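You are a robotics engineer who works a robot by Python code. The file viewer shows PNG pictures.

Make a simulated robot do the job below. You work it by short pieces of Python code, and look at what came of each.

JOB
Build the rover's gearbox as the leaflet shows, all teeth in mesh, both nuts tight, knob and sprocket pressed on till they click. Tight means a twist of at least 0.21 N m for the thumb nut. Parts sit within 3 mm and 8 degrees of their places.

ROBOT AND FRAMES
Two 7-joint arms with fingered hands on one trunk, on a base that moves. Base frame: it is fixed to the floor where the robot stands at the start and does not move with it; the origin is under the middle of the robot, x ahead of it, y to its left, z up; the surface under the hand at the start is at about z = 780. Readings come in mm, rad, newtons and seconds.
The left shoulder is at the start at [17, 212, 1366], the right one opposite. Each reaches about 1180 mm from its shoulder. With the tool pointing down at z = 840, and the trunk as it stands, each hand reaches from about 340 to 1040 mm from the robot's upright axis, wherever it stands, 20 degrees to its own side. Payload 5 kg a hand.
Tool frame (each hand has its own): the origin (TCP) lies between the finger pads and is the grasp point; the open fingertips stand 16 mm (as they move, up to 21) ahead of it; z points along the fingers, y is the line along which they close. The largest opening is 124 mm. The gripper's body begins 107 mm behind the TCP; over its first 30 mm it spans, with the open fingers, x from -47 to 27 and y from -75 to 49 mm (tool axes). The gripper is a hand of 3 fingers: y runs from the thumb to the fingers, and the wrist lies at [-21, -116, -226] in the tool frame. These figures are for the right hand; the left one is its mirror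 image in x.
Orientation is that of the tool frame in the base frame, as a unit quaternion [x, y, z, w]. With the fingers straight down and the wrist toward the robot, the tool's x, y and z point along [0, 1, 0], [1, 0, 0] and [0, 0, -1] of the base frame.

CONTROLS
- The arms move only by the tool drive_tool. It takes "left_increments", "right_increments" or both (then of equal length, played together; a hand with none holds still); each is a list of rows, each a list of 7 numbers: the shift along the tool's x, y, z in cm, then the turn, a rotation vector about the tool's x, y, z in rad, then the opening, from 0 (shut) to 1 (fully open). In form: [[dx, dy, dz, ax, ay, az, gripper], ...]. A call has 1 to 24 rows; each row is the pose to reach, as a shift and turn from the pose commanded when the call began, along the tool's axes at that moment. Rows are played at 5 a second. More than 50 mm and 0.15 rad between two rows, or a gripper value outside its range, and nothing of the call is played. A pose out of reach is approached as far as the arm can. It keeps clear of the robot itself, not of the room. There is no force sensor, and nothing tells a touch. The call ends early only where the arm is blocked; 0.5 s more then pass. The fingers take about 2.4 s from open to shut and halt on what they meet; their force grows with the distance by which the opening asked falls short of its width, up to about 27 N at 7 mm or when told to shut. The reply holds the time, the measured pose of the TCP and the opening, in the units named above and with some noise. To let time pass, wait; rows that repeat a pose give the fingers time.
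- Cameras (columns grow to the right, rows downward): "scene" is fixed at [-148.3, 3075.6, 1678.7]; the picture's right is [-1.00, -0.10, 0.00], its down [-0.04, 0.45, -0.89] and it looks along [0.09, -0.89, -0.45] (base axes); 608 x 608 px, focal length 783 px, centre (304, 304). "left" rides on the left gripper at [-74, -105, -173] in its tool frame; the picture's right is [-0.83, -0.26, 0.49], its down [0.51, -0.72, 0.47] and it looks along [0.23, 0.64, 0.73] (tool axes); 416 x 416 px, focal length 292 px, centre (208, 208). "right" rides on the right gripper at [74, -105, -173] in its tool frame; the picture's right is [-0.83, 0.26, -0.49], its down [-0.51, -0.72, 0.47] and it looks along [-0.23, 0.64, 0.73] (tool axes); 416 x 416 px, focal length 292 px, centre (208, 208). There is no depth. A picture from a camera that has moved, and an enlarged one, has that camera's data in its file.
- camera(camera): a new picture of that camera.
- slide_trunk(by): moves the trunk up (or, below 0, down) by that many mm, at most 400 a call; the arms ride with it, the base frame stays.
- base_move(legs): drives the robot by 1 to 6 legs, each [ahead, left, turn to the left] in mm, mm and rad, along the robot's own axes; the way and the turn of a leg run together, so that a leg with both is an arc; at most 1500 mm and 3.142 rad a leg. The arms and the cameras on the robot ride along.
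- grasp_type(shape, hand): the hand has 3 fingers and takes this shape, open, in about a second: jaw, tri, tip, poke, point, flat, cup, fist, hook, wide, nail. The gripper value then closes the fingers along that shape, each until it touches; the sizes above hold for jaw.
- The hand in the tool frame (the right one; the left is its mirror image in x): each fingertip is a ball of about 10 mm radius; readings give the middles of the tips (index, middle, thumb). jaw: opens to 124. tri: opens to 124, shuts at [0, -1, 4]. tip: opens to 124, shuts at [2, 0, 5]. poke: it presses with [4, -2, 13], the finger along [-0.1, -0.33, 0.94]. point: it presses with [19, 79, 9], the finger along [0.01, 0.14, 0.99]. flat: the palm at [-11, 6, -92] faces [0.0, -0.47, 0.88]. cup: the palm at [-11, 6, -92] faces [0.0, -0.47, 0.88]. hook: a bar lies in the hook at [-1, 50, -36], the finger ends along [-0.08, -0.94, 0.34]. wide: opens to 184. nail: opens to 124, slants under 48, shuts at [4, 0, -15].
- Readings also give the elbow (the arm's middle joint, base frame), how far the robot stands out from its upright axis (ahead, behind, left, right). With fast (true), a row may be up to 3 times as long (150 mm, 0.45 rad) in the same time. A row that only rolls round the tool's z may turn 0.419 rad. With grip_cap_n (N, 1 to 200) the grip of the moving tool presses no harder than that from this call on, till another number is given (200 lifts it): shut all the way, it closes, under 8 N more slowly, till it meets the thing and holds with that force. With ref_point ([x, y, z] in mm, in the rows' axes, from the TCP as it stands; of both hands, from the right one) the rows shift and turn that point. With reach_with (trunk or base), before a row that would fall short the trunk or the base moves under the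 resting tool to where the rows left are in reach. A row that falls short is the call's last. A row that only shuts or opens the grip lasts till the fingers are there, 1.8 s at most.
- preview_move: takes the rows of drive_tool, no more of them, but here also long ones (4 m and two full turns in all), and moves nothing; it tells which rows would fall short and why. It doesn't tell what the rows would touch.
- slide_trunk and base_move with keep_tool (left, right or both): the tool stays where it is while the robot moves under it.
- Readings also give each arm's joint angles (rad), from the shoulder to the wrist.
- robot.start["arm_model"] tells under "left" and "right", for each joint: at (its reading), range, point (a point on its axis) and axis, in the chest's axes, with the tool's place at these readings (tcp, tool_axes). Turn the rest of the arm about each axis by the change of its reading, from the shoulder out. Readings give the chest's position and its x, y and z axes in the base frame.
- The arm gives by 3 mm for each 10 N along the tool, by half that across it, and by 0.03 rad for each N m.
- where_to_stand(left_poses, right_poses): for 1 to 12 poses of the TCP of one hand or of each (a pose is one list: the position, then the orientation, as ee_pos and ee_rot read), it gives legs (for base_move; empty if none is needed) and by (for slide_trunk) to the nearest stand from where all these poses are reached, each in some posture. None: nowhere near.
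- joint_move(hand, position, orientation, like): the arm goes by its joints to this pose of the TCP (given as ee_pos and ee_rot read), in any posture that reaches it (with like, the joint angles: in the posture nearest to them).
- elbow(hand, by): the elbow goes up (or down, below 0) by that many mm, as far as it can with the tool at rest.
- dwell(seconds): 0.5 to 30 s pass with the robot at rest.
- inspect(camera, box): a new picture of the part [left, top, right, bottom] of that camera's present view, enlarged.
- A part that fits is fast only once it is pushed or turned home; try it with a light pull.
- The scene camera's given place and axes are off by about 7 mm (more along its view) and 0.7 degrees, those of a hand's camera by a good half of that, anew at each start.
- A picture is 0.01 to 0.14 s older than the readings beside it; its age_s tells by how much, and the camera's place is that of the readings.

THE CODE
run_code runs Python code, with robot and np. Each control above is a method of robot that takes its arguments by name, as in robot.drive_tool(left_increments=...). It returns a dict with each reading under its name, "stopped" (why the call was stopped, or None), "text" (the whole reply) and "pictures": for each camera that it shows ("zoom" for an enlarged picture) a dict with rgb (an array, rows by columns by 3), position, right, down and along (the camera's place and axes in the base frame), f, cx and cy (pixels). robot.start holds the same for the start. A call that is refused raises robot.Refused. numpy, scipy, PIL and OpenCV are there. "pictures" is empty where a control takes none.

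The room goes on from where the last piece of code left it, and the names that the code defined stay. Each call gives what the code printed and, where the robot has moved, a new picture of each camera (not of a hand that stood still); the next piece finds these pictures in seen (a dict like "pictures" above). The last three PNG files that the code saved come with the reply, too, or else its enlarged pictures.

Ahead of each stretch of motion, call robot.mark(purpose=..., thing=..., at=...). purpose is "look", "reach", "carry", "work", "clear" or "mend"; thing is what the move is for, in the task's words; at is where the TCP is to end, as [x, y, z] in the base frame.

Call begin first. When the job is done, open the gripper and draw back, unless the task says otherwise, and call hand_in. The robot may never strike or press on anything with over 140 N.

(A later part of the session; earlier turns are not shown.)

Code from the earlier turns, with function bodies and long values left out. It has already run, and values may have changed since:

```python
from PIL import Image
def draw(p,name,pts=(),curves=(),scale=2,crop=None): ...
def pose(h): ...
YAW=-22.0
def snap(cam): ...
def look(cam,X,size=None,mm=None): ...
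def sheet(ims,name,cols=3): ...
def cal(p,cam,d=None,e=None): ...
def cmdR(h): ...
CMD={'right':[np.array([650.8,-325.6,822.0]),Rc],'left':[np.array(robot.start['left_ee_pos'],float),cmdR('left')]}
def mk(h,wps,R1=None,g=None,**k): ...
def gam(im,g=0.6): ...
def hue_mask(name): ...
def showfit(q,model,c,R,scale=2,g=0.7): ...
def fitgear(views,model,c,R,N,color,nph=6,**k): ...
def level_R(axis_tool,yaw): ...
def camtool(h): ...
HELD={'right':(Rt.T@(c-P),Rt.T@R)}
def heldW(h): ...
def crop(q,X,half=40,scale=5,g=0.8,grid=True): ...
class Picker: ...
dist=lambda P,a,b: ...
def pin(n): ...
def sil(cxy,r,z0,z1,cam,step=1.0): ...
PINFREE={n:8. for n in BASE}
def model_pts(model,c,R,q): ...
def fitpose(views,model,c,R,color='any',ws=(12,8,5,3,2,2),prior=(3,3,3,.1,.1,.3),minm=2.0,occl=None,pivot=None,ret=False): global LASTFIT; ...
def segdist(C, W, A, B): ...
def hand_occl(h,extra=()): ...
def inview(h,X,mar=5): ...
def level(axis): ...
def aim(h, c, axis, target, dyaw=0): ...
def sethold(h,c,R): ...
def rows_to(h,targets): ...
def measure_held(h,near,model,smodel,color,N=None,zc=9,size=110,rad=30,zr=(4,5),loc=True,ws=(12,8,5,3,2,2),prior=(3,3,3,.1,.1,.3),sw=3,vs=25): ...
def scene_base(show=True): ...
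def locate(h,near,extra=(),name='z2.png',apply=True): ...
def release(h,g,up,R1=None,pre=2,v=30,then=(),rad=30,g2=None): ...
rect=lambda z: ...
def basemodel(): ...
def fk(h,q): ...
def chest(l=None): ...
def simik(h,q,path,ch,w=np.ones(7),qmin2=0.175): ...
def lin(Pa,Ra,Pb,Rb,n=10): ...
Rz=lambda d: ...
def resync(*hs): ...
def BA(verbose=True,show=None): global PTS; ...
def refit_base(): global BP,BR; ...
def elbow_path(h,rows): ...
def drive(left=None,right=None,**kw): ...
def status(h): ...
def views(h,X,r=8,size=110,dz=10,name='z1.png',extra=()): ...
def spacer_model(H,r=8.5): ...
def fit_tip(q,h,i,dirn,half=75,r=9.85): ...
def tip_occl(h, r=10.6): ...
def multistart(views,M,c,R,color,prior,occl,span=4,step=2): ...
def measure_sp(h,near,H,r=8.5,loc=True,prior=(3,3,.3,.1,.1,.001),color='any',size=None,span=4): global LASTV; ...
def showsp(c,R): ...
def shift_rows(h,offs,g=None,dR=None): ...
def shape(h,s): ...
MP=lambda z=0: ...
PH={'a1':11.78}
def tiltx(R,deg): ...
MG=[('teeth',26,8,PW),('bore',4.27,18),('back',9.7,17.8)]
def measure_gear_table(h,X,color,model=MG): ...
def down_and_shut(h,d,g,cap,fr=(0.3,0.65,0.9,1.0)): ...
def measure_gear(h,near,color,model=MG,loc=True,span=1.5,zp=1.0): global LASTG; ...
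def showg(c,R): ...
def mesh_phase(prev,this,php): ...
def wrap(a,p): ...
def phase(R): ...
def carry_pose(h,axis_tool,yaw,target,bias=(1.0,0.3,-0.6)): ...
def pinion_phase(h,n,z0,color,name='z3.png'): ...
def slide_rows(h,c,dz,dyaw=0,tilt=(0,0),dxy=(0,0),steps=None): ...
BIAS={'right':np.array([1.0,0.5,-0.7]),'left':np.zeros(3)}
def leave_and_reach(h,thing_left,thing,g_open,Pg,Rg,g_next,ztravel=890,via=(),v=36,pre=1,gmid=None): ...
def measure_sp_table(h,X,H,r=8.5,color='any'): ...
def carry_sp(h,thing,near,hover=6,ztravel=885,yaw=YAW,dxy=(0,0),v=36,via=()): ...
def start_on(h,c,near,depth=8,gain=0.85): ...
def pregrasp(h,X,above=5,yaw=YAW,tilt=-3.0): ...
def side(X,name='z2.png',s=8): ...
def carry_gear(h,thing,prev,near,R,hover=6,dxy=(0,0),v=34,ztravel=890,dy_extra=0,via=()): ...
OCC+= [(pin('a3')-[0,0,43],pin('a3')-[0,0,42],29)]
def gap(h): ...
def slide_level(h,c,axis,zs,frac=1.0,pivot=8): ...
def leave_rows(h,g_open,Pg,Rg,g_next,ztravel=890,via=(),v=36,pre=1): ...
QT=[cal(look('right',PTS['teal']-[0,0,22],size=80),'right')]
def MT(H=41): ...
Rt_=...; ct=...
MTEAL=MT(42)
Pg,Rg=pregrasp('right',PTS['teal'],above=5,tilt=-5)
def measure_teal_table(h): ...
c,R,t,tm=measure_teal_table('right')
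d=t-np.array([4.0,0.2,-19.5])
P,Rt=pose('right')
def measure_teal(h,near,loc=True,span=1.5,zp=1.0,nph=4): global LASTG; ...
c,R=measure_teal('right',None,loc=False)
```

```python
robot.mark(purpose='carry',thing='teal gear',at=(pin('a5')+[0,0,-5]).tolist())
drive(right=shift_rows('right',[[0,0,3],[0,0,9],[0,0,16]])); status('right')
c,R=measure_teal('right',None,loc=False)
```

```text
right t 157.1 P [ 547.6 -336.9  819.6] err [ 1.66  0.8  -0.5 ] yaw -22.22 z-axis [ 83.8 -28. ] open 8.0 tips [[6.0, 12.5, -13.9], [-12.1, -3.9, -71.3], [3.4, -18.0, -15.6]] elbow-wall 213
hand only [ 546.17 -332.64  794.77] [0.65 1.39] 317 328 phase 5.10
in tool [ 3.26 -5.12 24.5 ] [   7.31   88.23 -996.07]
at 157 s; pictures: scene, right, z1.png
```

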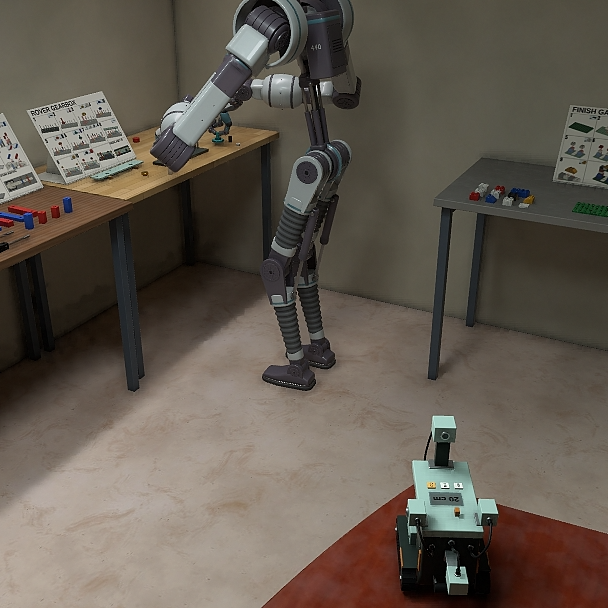

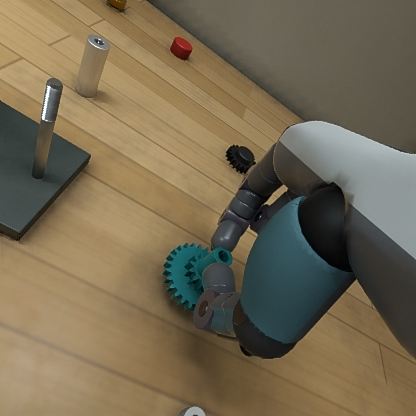

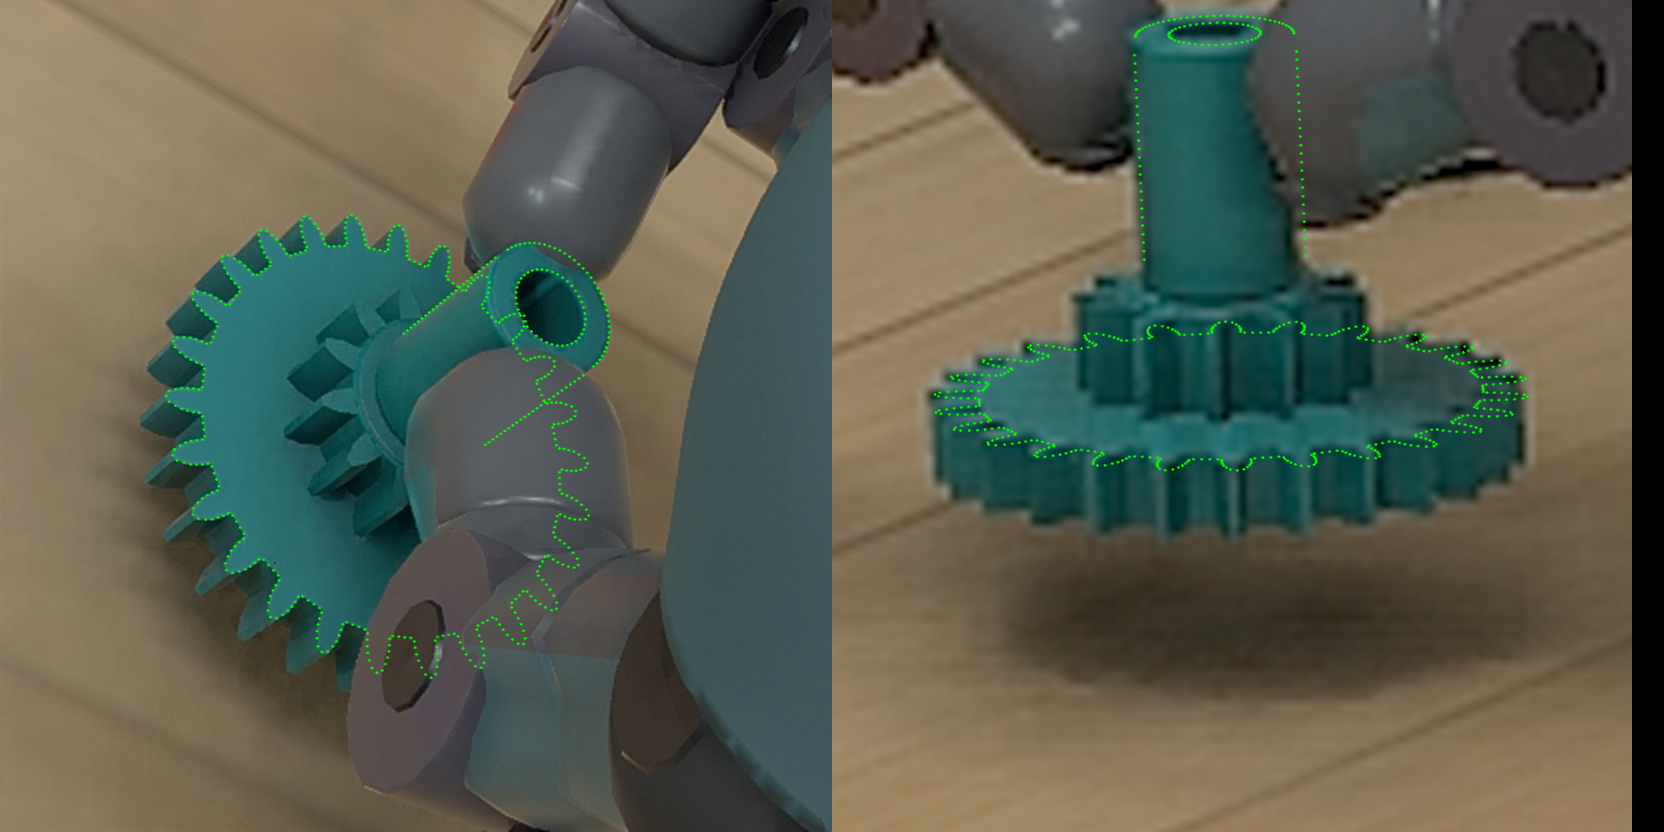

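```python
BIAS['right']=np.array([1.5,0.8,-0.8])
carry_gear('right','teal gear','a4','a5',R,hover=6,ztravel=890)
c,R=measure_teal('right','a5')
php=pinion_phase('right','a4',821.1,'org'); print(mesh_phase('a4','a5',php),mesh_phase('a4','a5',PH['a4']))
```

```text
want 8.994455488239119 turn 3.893504110253332
right t 160.2 P [ 625.9 -164.   889.2] err [ 2.01  2.52 -1.39] yaw -18.18 z-axis [ 87.9 -22.6] open 7.9 tips [[6.0, 12.5, -13.9], [-12.1, -3.9, -71.3], [3.4, -18.0, -15.6]] elbow-wall 282
base seen off by [ 0.63  0.75 -1.06] [-1.73  2.75 -0.94] 191 202
tool vs command [ 1.3   1.71 -0.33] [-0.36 -4.59  3.7 ]
hand only [0.49 0.6  7.28] [-5.94 -4.01] 309 325 phase 7.84
in tool [ 3.17 -4.39 23.74] [   2.74   88.31 -996.09]
a4 pinion [-0.19  0.01  0.04] 107 157 phase 21.38
9.050322848296183 8.994455488239119
at 160 s; pictures: scene, right, z1.png, z3.png
```

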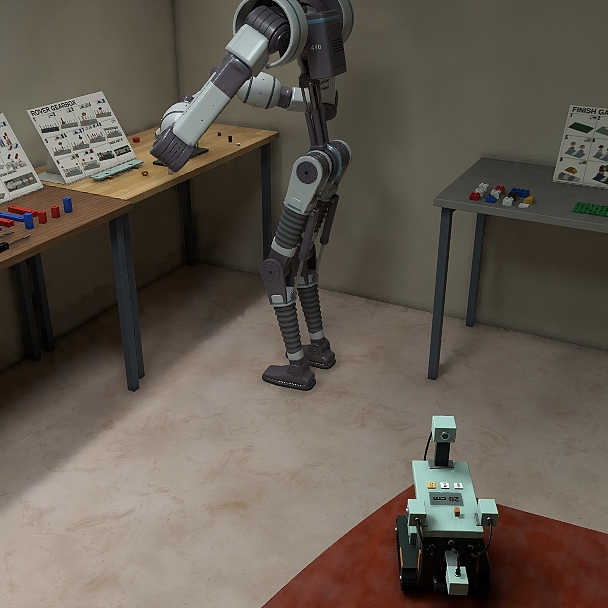

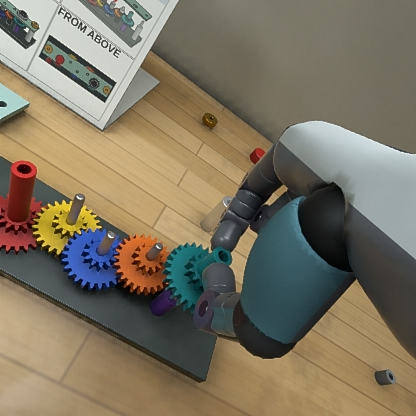

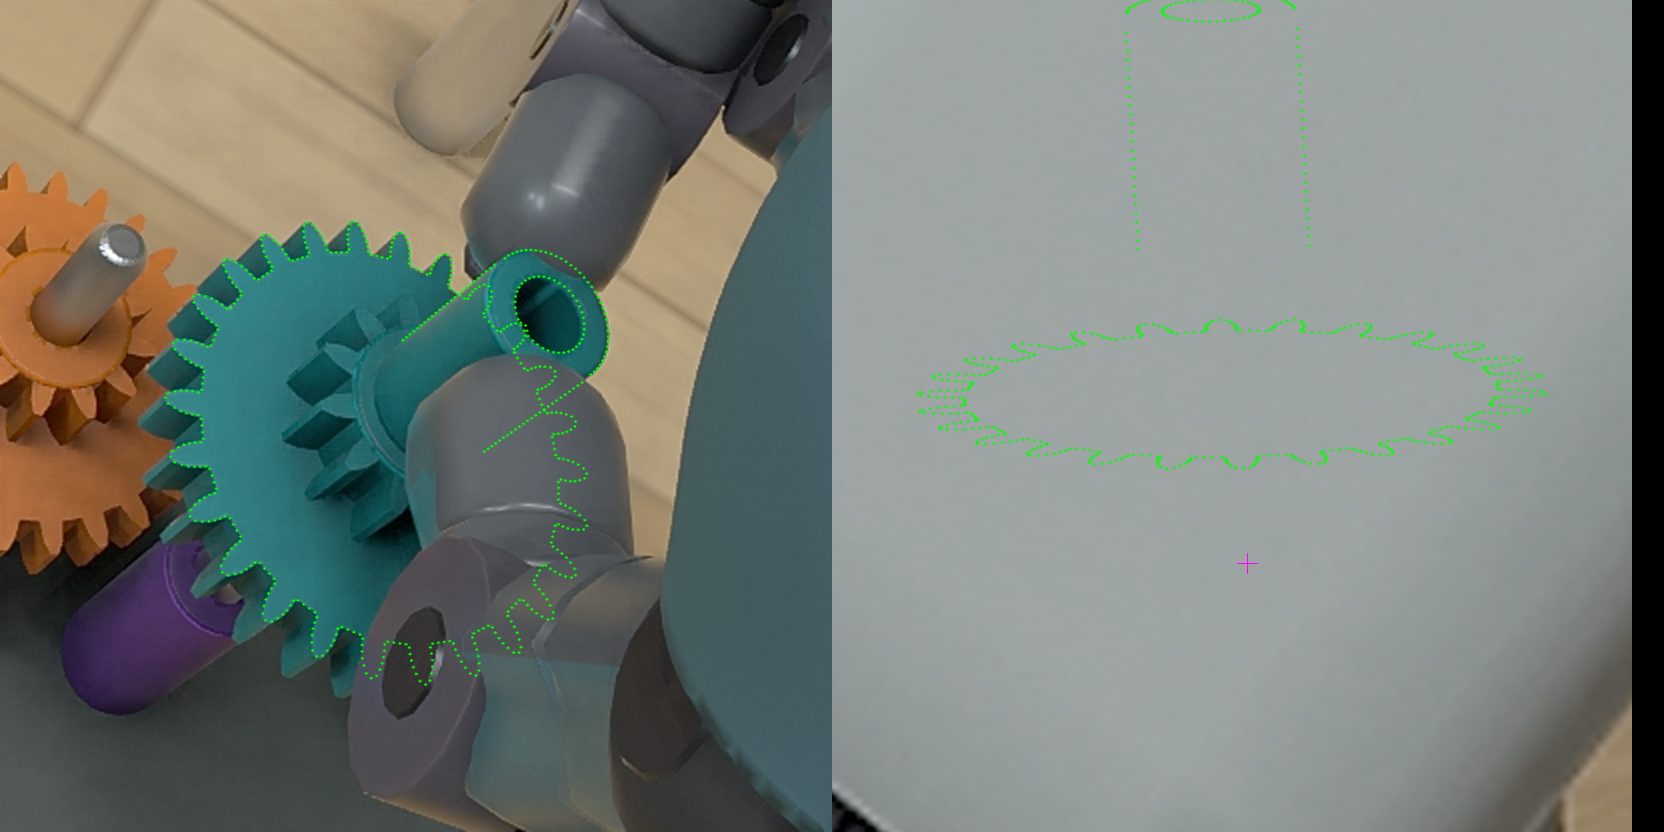

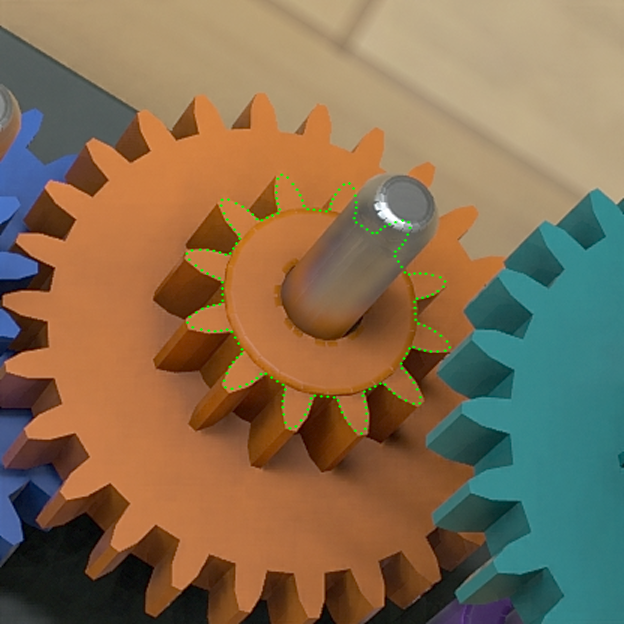

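```python
start_on('right',c+[0.2,-0.3,-0.6],'a5')
c,R=measure_teal('right','a5',zp=2)
```

```text
right t 161.5 P [ 625.4 -166.3  874.5] err [ 2.09  0.48 -1.41] yaw -18.19 z-axis [ 88.4 -19.9] open 7.9 tips [[6.0, 12.5, -13.9], [-12.1, -3.9, -71.3], [3.4, -18.0, -15.6]] elbow-wall 283
base seen off by [ 1.16 -0.89  0.34] [-0.33  0.03 -0.45] 184 196
tool vs command [ 0.94  1.36 -1.75] [ 1.04 -2.32  3.34]
hand only [-0.28  0.3  -7.29] [-5.45 -1.4 ] 309 323 phase 7.71
in tool [ 3.52 -4.12 22.24] [   5.99   85.38 -996.33]
at 162 s; pictures: scene, right, z1.png
```

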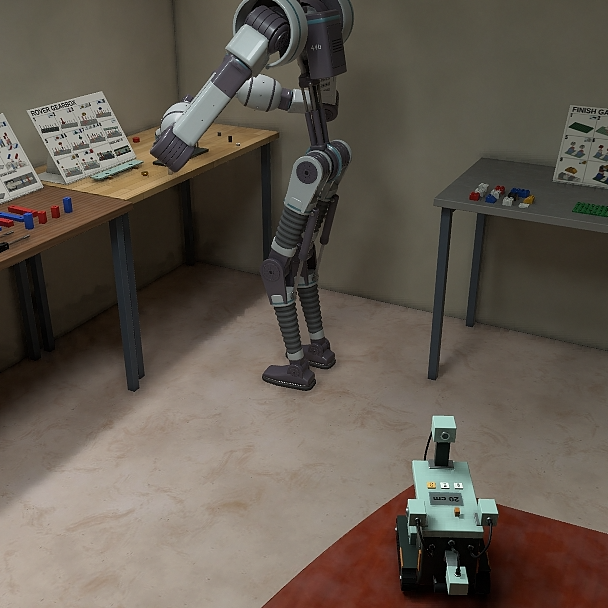

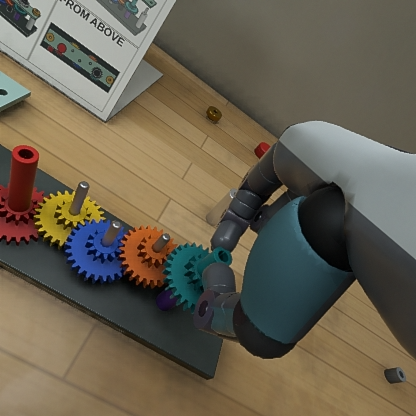

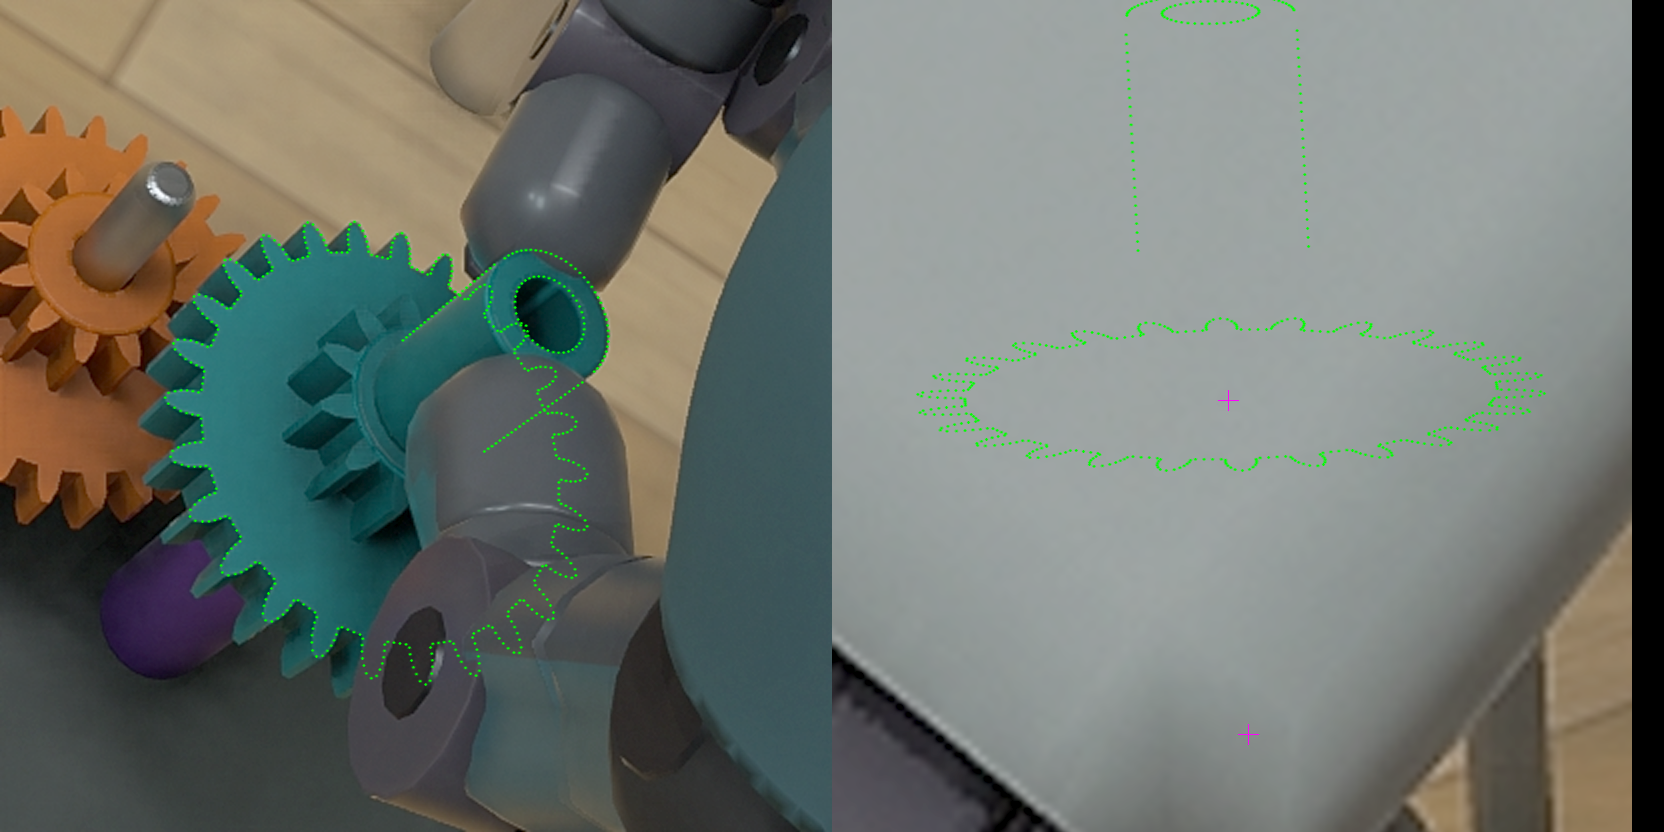

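```python
d=c-pin('a5'); dy=wrap(9.02-phase(R),360/26); print(dy)
drive(right=slide_rows('right',c+[0,0,14],-28.4-d[2],dy,steps=[0.12,0.35,0.55,0.68,0.82,0.93,1.0])); status('right')
c,R=measure_teal('right','a5',zp=2)
Image.fromarray(gam(draw(cal(look('right',(pin('a4')*0.65+pin('a5')*0.35)-[0,0,22],size=70),'right'),None,scale=2))).save('z2.png')
```

```text
1.3118679848783863
right t 163.2 P [ 624.6 -166.5  853.8] err [ 1.17  0.28 -1.  ] yaw -17.04 z-axis [ 88.6 -19. ] open 7.9 tips [[6.0, 12.5, -13.9], [-12.1, -3.9, -71.3], [3.4, -18.0, -15.6]] elbow-wall 287
base seen off by [ 0.02 -0.26  0.26] [0.7  0.33 0.24] 145 164
tool vs command [ 1.14  0.53 -1.26] [-0.84 -2.43 -0.26]
hand only [ -0.65   0.88 -28.04] [-13.08 -20.11] 320 330 phase 8.55
in tool [ 4.74 -5.15 22.28] [ -15.84   84.18 -996.32]
at 163 s; pictures: scene, right, z1.png, z2.png
```

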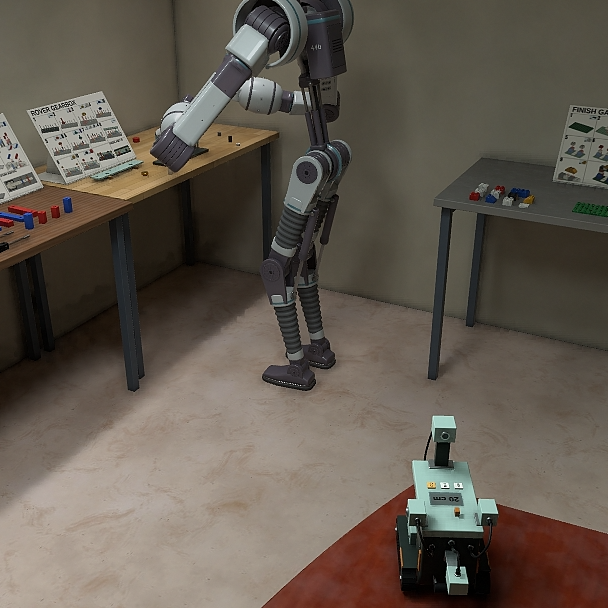

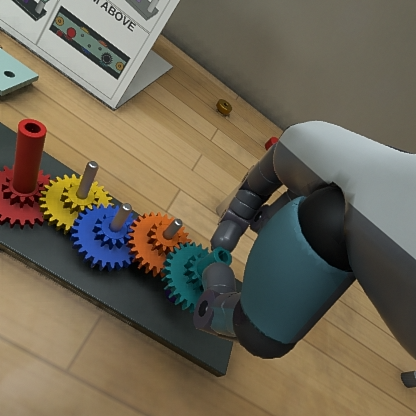

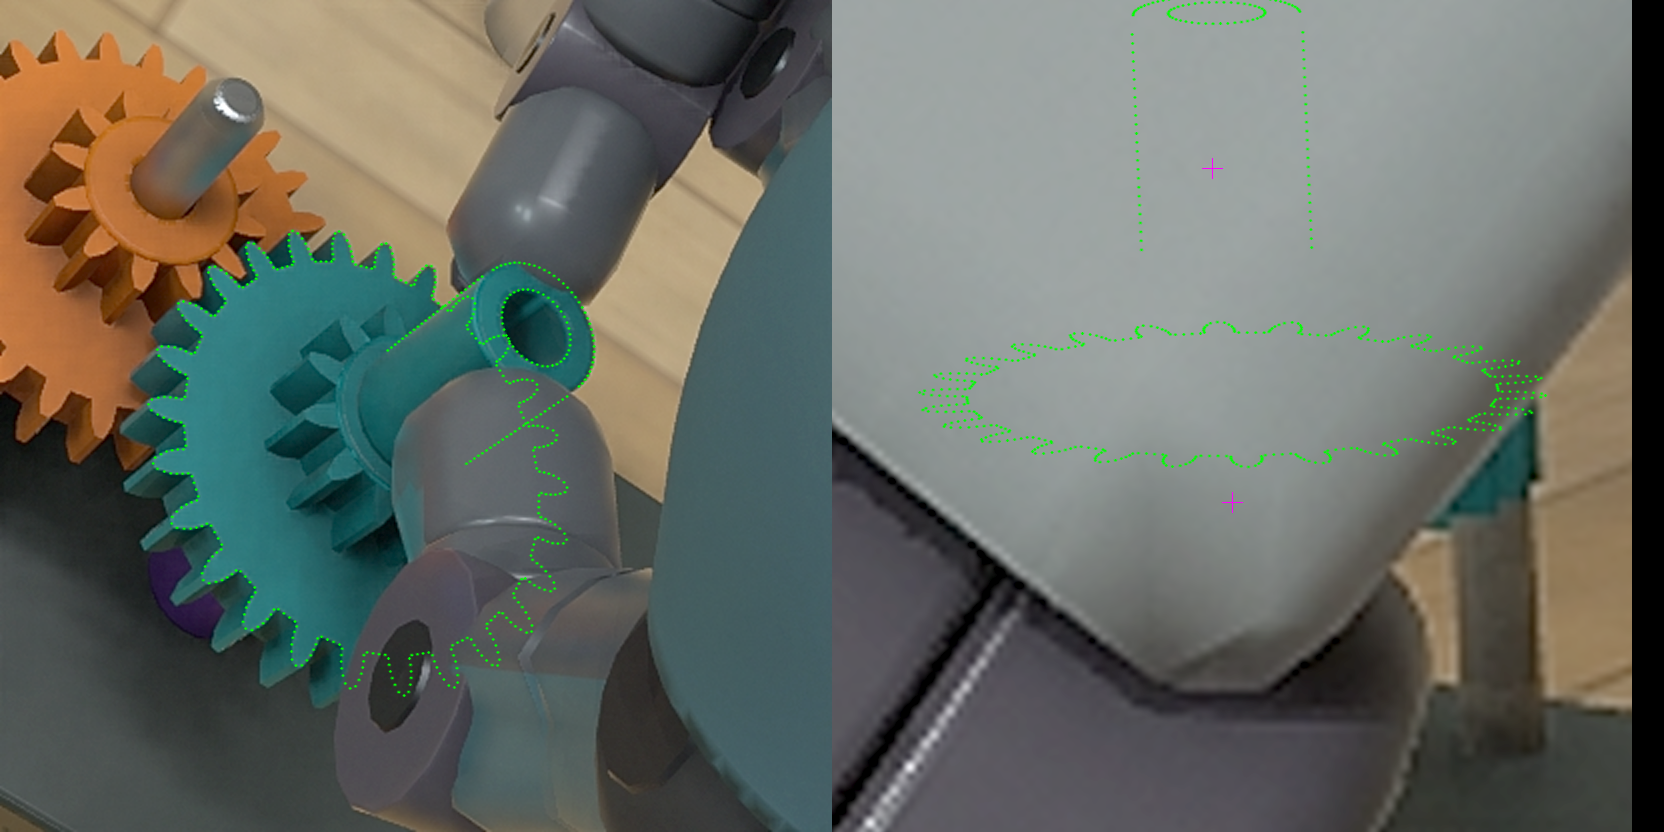

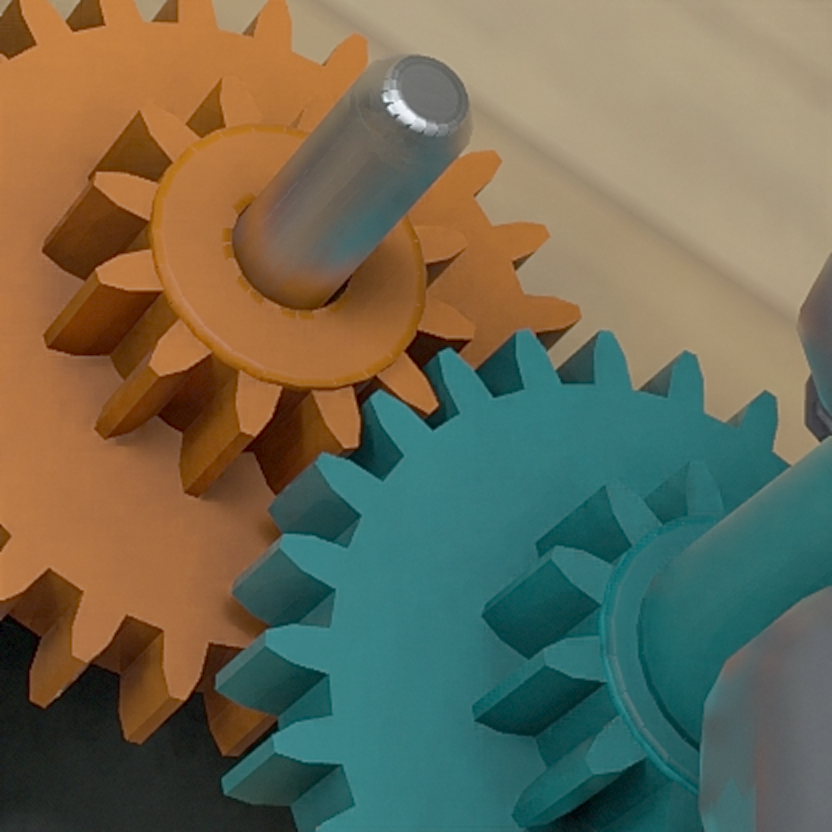

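```python
snap('left'); X=PTS['so1']; c0=X-[0,0,56]; q=cal(look('left',c0+[0,0,35],size=115),'left')
for r in (8.5,9,9.5,10,10.5):
    for H in (55,56):
        M=spacer_model(H,r); cc,RR,n,m=multistart([q],M,c0,np.eye(3),'any',(3,3,.05,.002,.002,.001),tip_occl('left',9.5),span=2); print(r,H,cc,n,m)
M=spacer_model(56,9); cc,RR,n,m=multistart([q],M,c0,np.eye(3),'any',(3,3,.05,.002,.002,.001),tip_occl('left',9.5),span=2)
sheet([showfit(q,M,cc,RR,2),gam(draw(q,None,scale=2),.8)],'z1.png',2)
```

```text
8.5 55 [644.67 128.85 779.82] 90 127
8.5 56 [645.42 128.83 779.82] 100 121
9 55 [646.32 129.35 779.82] 94 118
9 56 [645.35 129.35 779.82] 97 122
9.5 55 [646.68 129.91 779.82] 89 149
9.5 56 [645.58 129.88 779.82] 120 155
10 55 [645.88 130.36 779.82] 137 158
10 56 [645.8  130.36 779.82] 141 172
10.5 55 [645.98 130.84 779.81] 116 143
10.5 56 [646.14 130.84 779.81] 114 144
at 163 s; pictures: z1.png
```

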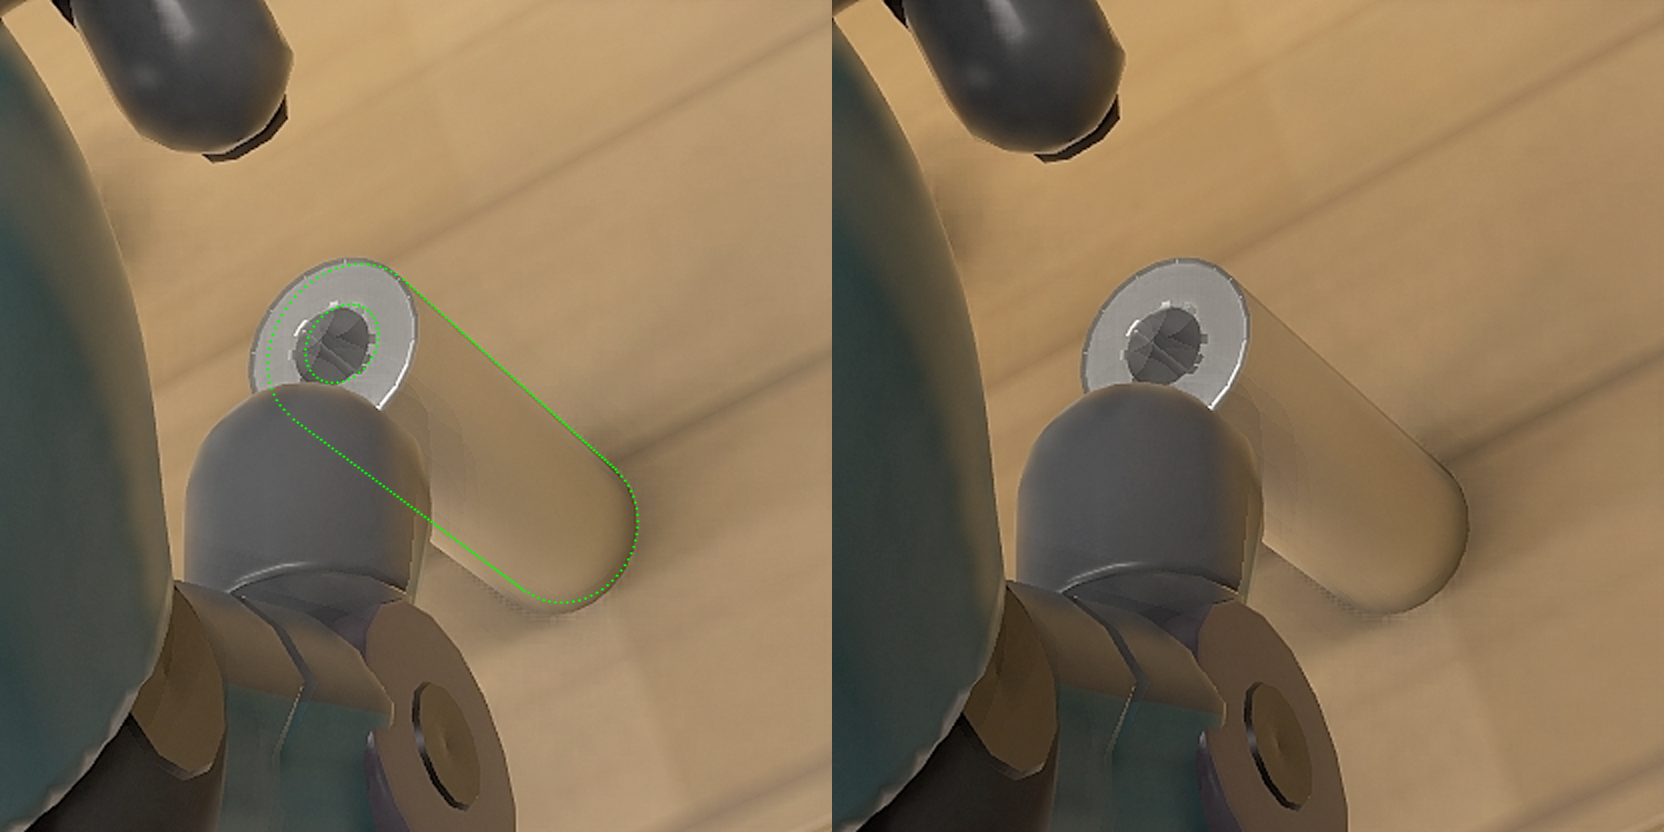

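```python
PINFREE['a5']=None; OCC.append((np.r_[pin('a5')[:2],833.2],np.r_[pin('a5')[:2],834.2],29)); OCC.append((np.r_[pin('a5')[:2],833.2],np.r_[pin('a5')[:2],870],9))
Pg,Rg=pregrasp('right',PTS['so2'],above=6,tilt=-5)
leave_and_reach('right','teal gear','standoff',0.2,Pg,Rg,0.25,ztravel=888)
SR=measure_sp_table('right',PTS['so2'],56,10); imr=np.array(Image.open('z1.png'))
SL=measure_sp_table('left',PTS['so1']+[-2,0,0],56,10); iml=np.array(Image.open('z1.png')); sheet([iml,imr],'z1.png',2)
```

```text
right t 166.5 P [ 743.3 -233.   839.5] err [1.24 0.34 0.13] yaw -21.94 z-axis [ 76.7 -35. ] open 29.2 tips [[4.7, 25.7, -13.2], [-11.8, -5.1, -56.4], [2.8, -24.9, -16.0]] elbow-wall 340
[ 744.54 -230.16  779.82] 174 193 top in tool [ 3.11 -0.22  3.66]
tips (array([  4.99,  24.84, -13.2 ]), np.float64(0.88)) (array([  2.08, -25.25, -16.  ]), np.float64(0.972972972972973))
[645.88 130.4  779.81] 142 182 top in tool [-4.99 -2.86  3.67]
tips (array([ -7.27,  24.69, -14.4 ]), np.float64(0.8333333333333334)) (array([ -5.82, -27.18, -17.  ]), np.float64(0.972972972972973))
at 167 s; pictures: scene, right, z1.png
```

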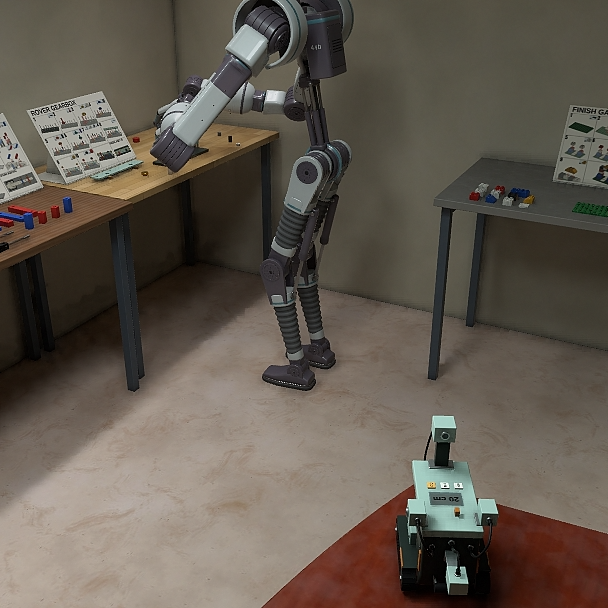

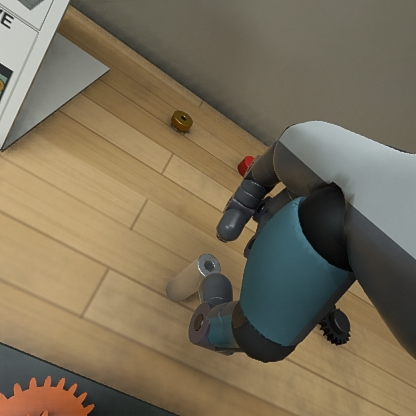

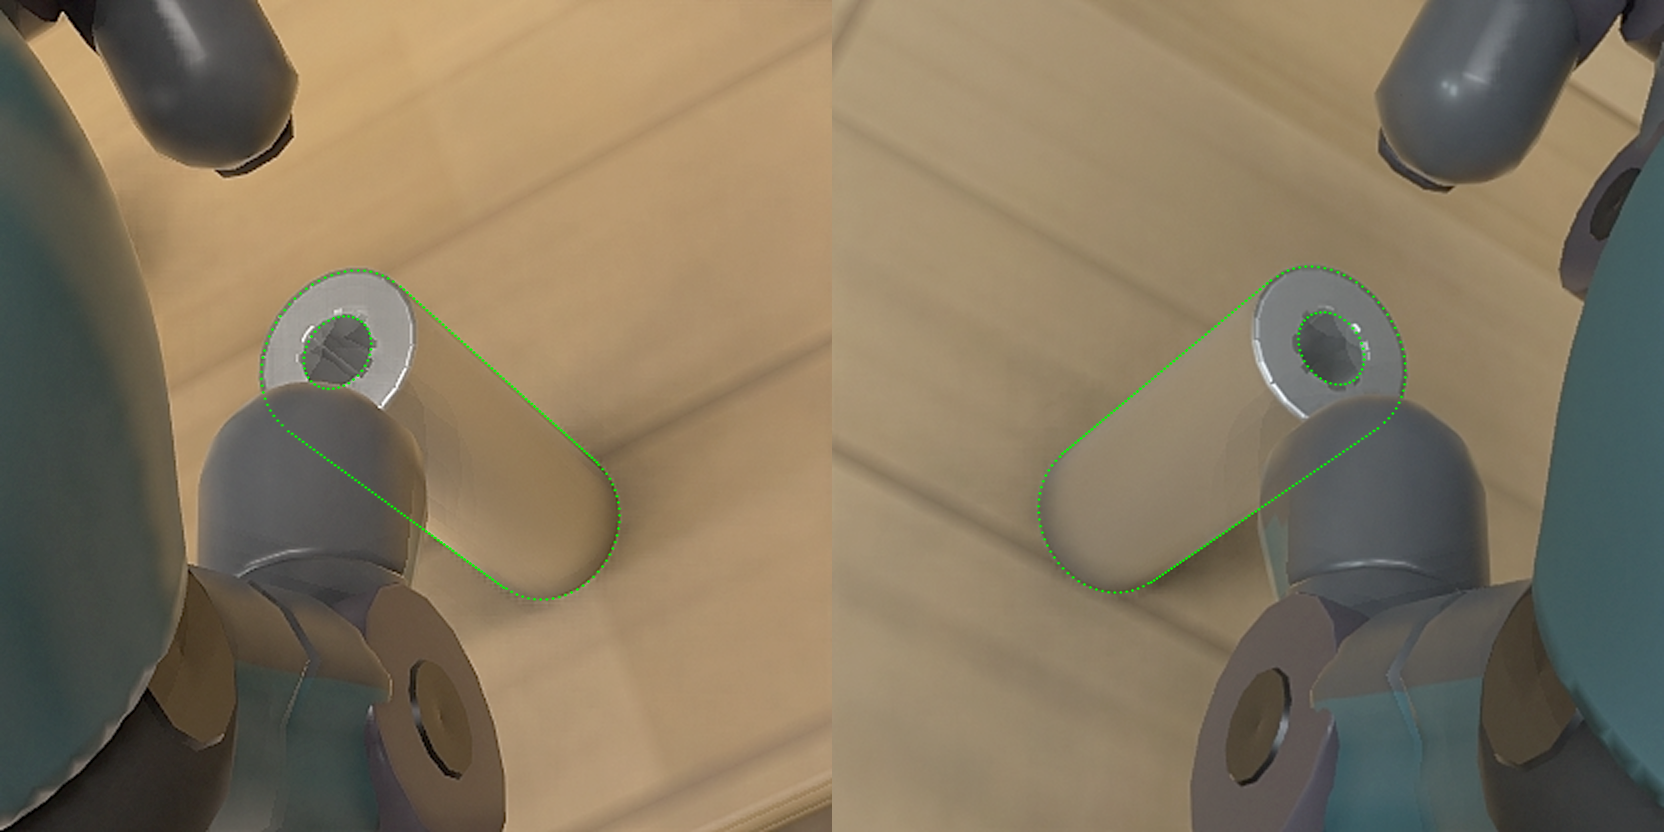

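```python
def down_rows(d,g,fr=(0.3,0.65,0.9,1.0)):
    d=np.array(d,float)/10
    rows=[[float(d[0]*min(1,2*f)),float(d[1]*min(1,2*f)),float(d[2]*f),0,0,0,g] for f in fr]; rows.append(rows[-1][:6]+[0.0]); return rows
dR_=SR[2]-np.array([3.7,-0.3,-19.5]); dL_=SL[2]-np.array([-5.9,-1.5,-19.5]); print(dR_,dL_)
robot.mark(purpose='reach',thing='both standoffs',at=(CMD['right'][0]-[0,0,23]).tolist())
drive(left=down_rows(dL_,0.25),right=down_rows(dR_,0.25),grip_cap_n=7); status('left'); status('right'); print(gap('left'),gap('right'))
ims=[]
for h,S in (('left',SL),('right',SR)):
    P,Rt=pose(h); HELD[h]=(Rt.T@(S[0]-P),Rt.T@S[1])
    c,R=measure_sp(h,None,56,10,loc=False,span=2,size=115); ims.append(np.array(Image.open('z1.png'))[:,:832])
sheet(ims,'z1.png',2)
```

```text
[-0.59  0.08 23.16] [ 0.91 -1.36 23.17]
left t 169.1 P [651.3 135.1 815. ] err [ 0.64  1.56 -1.08] yaw -21.85 z-axis [ 78.3 -33.8] open 13.8 tips [[-5.9, 13.6, -14.9], [13.5, -5.4, -62.7], [-2.9, -20.0, -17.5]] elbow-wall 342
right t 169.1 P [ 743.6 -234.3  814.1] err [-0.18  0.37 -2.21] yaw -21.95 z-axis [ 78.3 -33.9] open 12.7 tips [[6.1, 14.1, -14.3], [-12.4, -4.8, -64.7], [3.2, -20.3, -17.6]] elbow-wall 342
33.6 34.4
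hand only [645.11 130.63 779.96] [-2.2  16.19] 164 178
in tool [-6.37 -7.06 34.58] [  11.98   77.24 -996.94]
hand only [ 742.58 -227.29  779.79] [ 4.19 -2.11] 145 174
in tool [ 6.19 -6.48 33.87] [  -2.56   89.99 -995.94]
at 169 s; pictures: scene, right, left, z1.png
```

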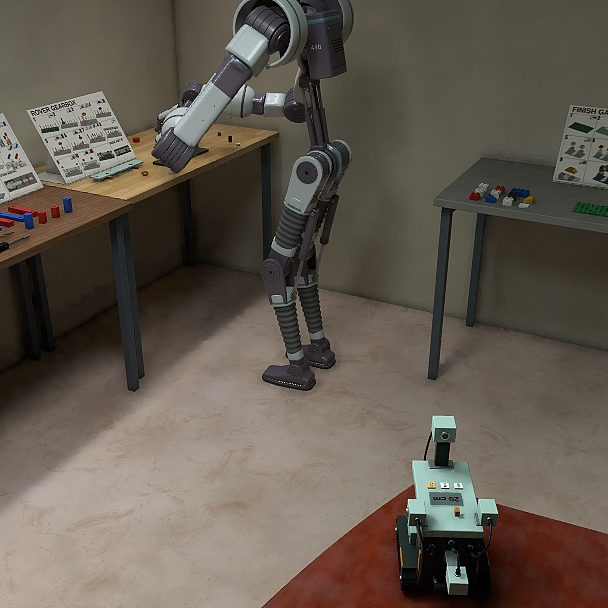

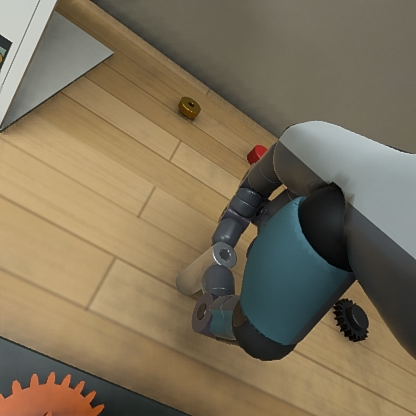

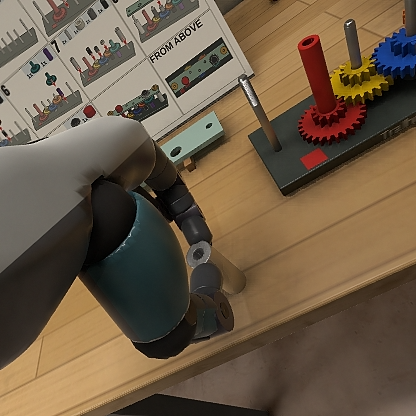

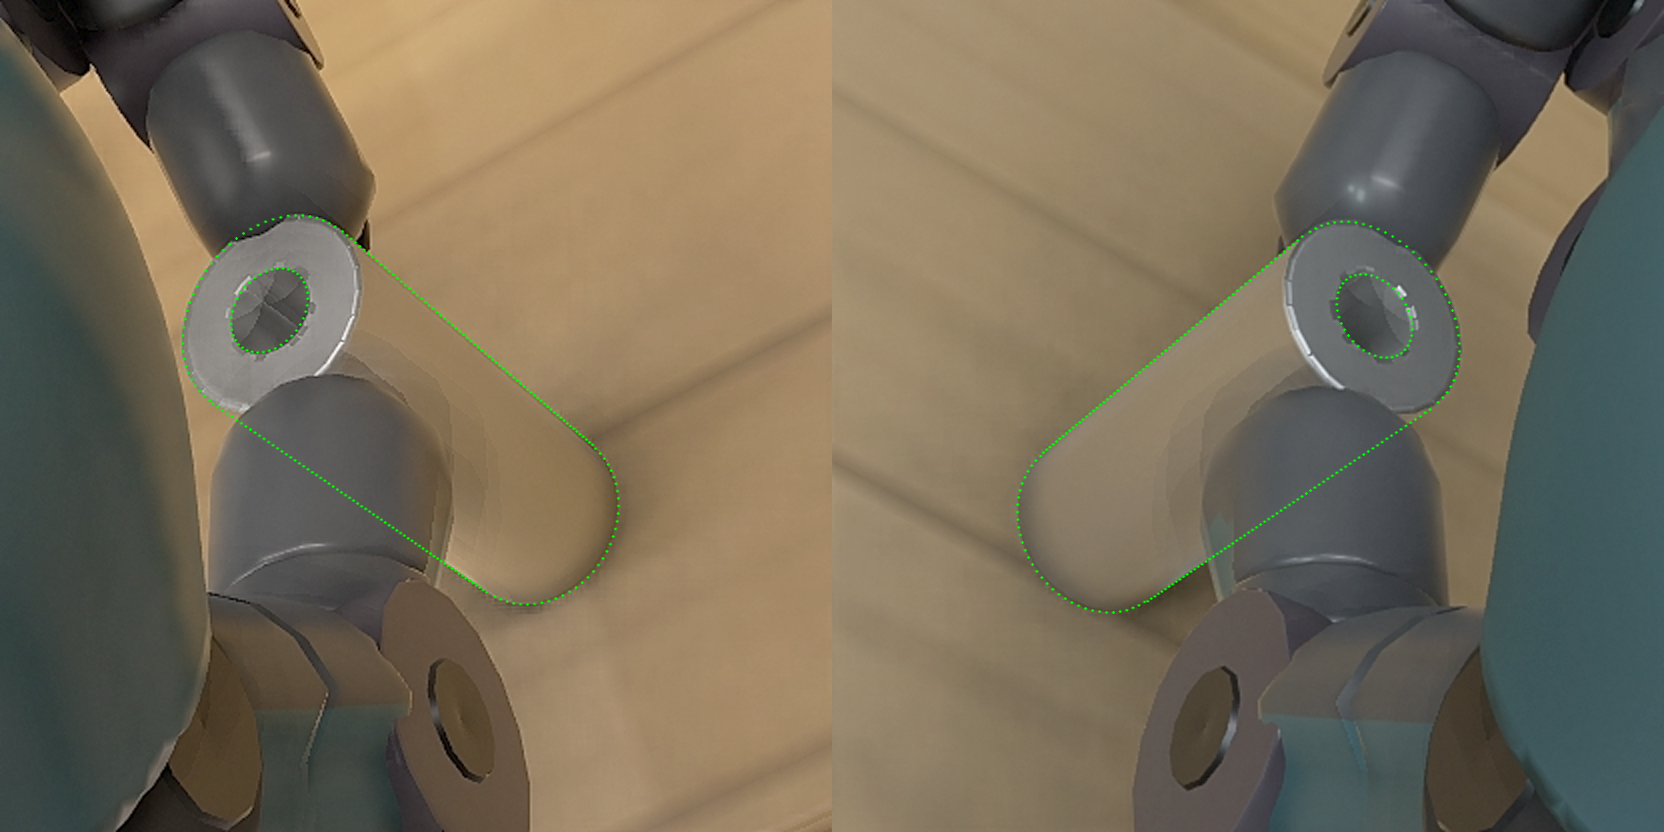

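```python
def carry_rows(h,near,hover=6,ztravel=885,yaw=YAW,dxy=(0,0),v=34,via=(),n=None,acc=7):
    Pg,Rg=carry_pose(h,HELD[h][1][:,2],yaw,pin(near)+np.r_[dxy,hover],BIAS[h]); P=CMD[h][0]; zt=ztravel+HELD[h][0][2]+8
    return mk(h,[(P[0],P[1],zt)]+list(via)+[(Pg[0],Pg[1],max(zt,Pg[2]+15)),Pg],Rg,v=v,acc=acc,rad=34,rs=(0.15,0.8),n=n)
BIAS['left']=np.array([0.3,0.8,-0.6]); BIAS['right']=np.array([1.2,0.7,-1.0])
rl=carry_rows('left','post1',ztravel=888); rr=carry_rows('right','post2',ztravel=888); n=max(len(rl),len(rr))
rl=carry_rows('left','post1',ztravel=888,n=n); rr=carry_rows('right','post2',ztravel=888,n=n)
print(robot.preview_move(left_increments=rl,right_increments=rr)['text'][:400])
robot.mark(purpose='carry',thing='both standoffs',at=(pin('post2')-[0,0,25]).tolist())
drive(left=rl,right=rr); status('left'); status('right')
def meas2(prior=(3,3,.3,.1,.1,.001),span=4):
    global SL,SR; ims=[]
    SL=measure_sp('left','post1',56,10,size=120,prior=prior,span=span); ims.append(np.array(Image.open('z1.png'))[:,:832])
    SR=measure_sp('right','post2',56,10,size=120,prior=prior,span=span); ims.append(np.array(Image.open('z1.png'))[:,:832])
    sheet(ims,'z1.png',2)
meas2()
```

```text
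every row is in reach
left fingertips at the last pose, as now bent (base frame): [[719.0, 9.0, 932.0], [704.0, 34.0, 979.0], [688.0, 24.0, 932.0]]
right fingertips at the last pose, as now bent (base frame): [[626.0, -217.0, 930.0], [599.0, -225.0, 979.0], [593.0, -207.0, 930.0]]
left t 172.0 P [708.5  20.1 917.2] err [-0.77  1.37  0.55] yaw -22.04 z-axis [ 75.4 -19. ] open 13.1 tips [[-5.9, 13.6, -14.9], [12.8, -2.8, -70.4], [-2.8, -19.0, -15.9]] elbow-wall 262
right t 172.0 P [ 613.1 -216.7  917. ] err [1.97 1.78 0.71] yaw -22.04 z-axis [ 83.9 -35.1] open 11.7 tips [[6.1, 14.1, -14.3], [-11.6, -3.3, -71.1], [3.2, -20.3, -17.6]] elbow-wall 262
base seen off by [-1.09  0.13 -1.6 ] [ 2.14 -2.3  -2.33] 288 333
tool vs command [0.41 1.35 2.13] [-3.29  2.96  2.  ]
hand only [ 0.84 -0.41  8.48] [-42.66  18.01] 146 165
in tool [-6.84 -6.01 34.93] [   8.65   29.48 -999.53]
base seen off by [-0.03  0.31 -0.61] [-1.68  0.87 -0.84] 232 255
tool vs command [1.96 1.4  1.31] [ 2.77 -2.3   0.1 ]
hand only [-0.32 -0.63  7.99] [-24.35  20.87] 147 171
in tool [ 4.44 -7.06 34.16] [  11.1    60.78 -998.09]
at 172 s; pictures: scene, right, left, z1.png
```

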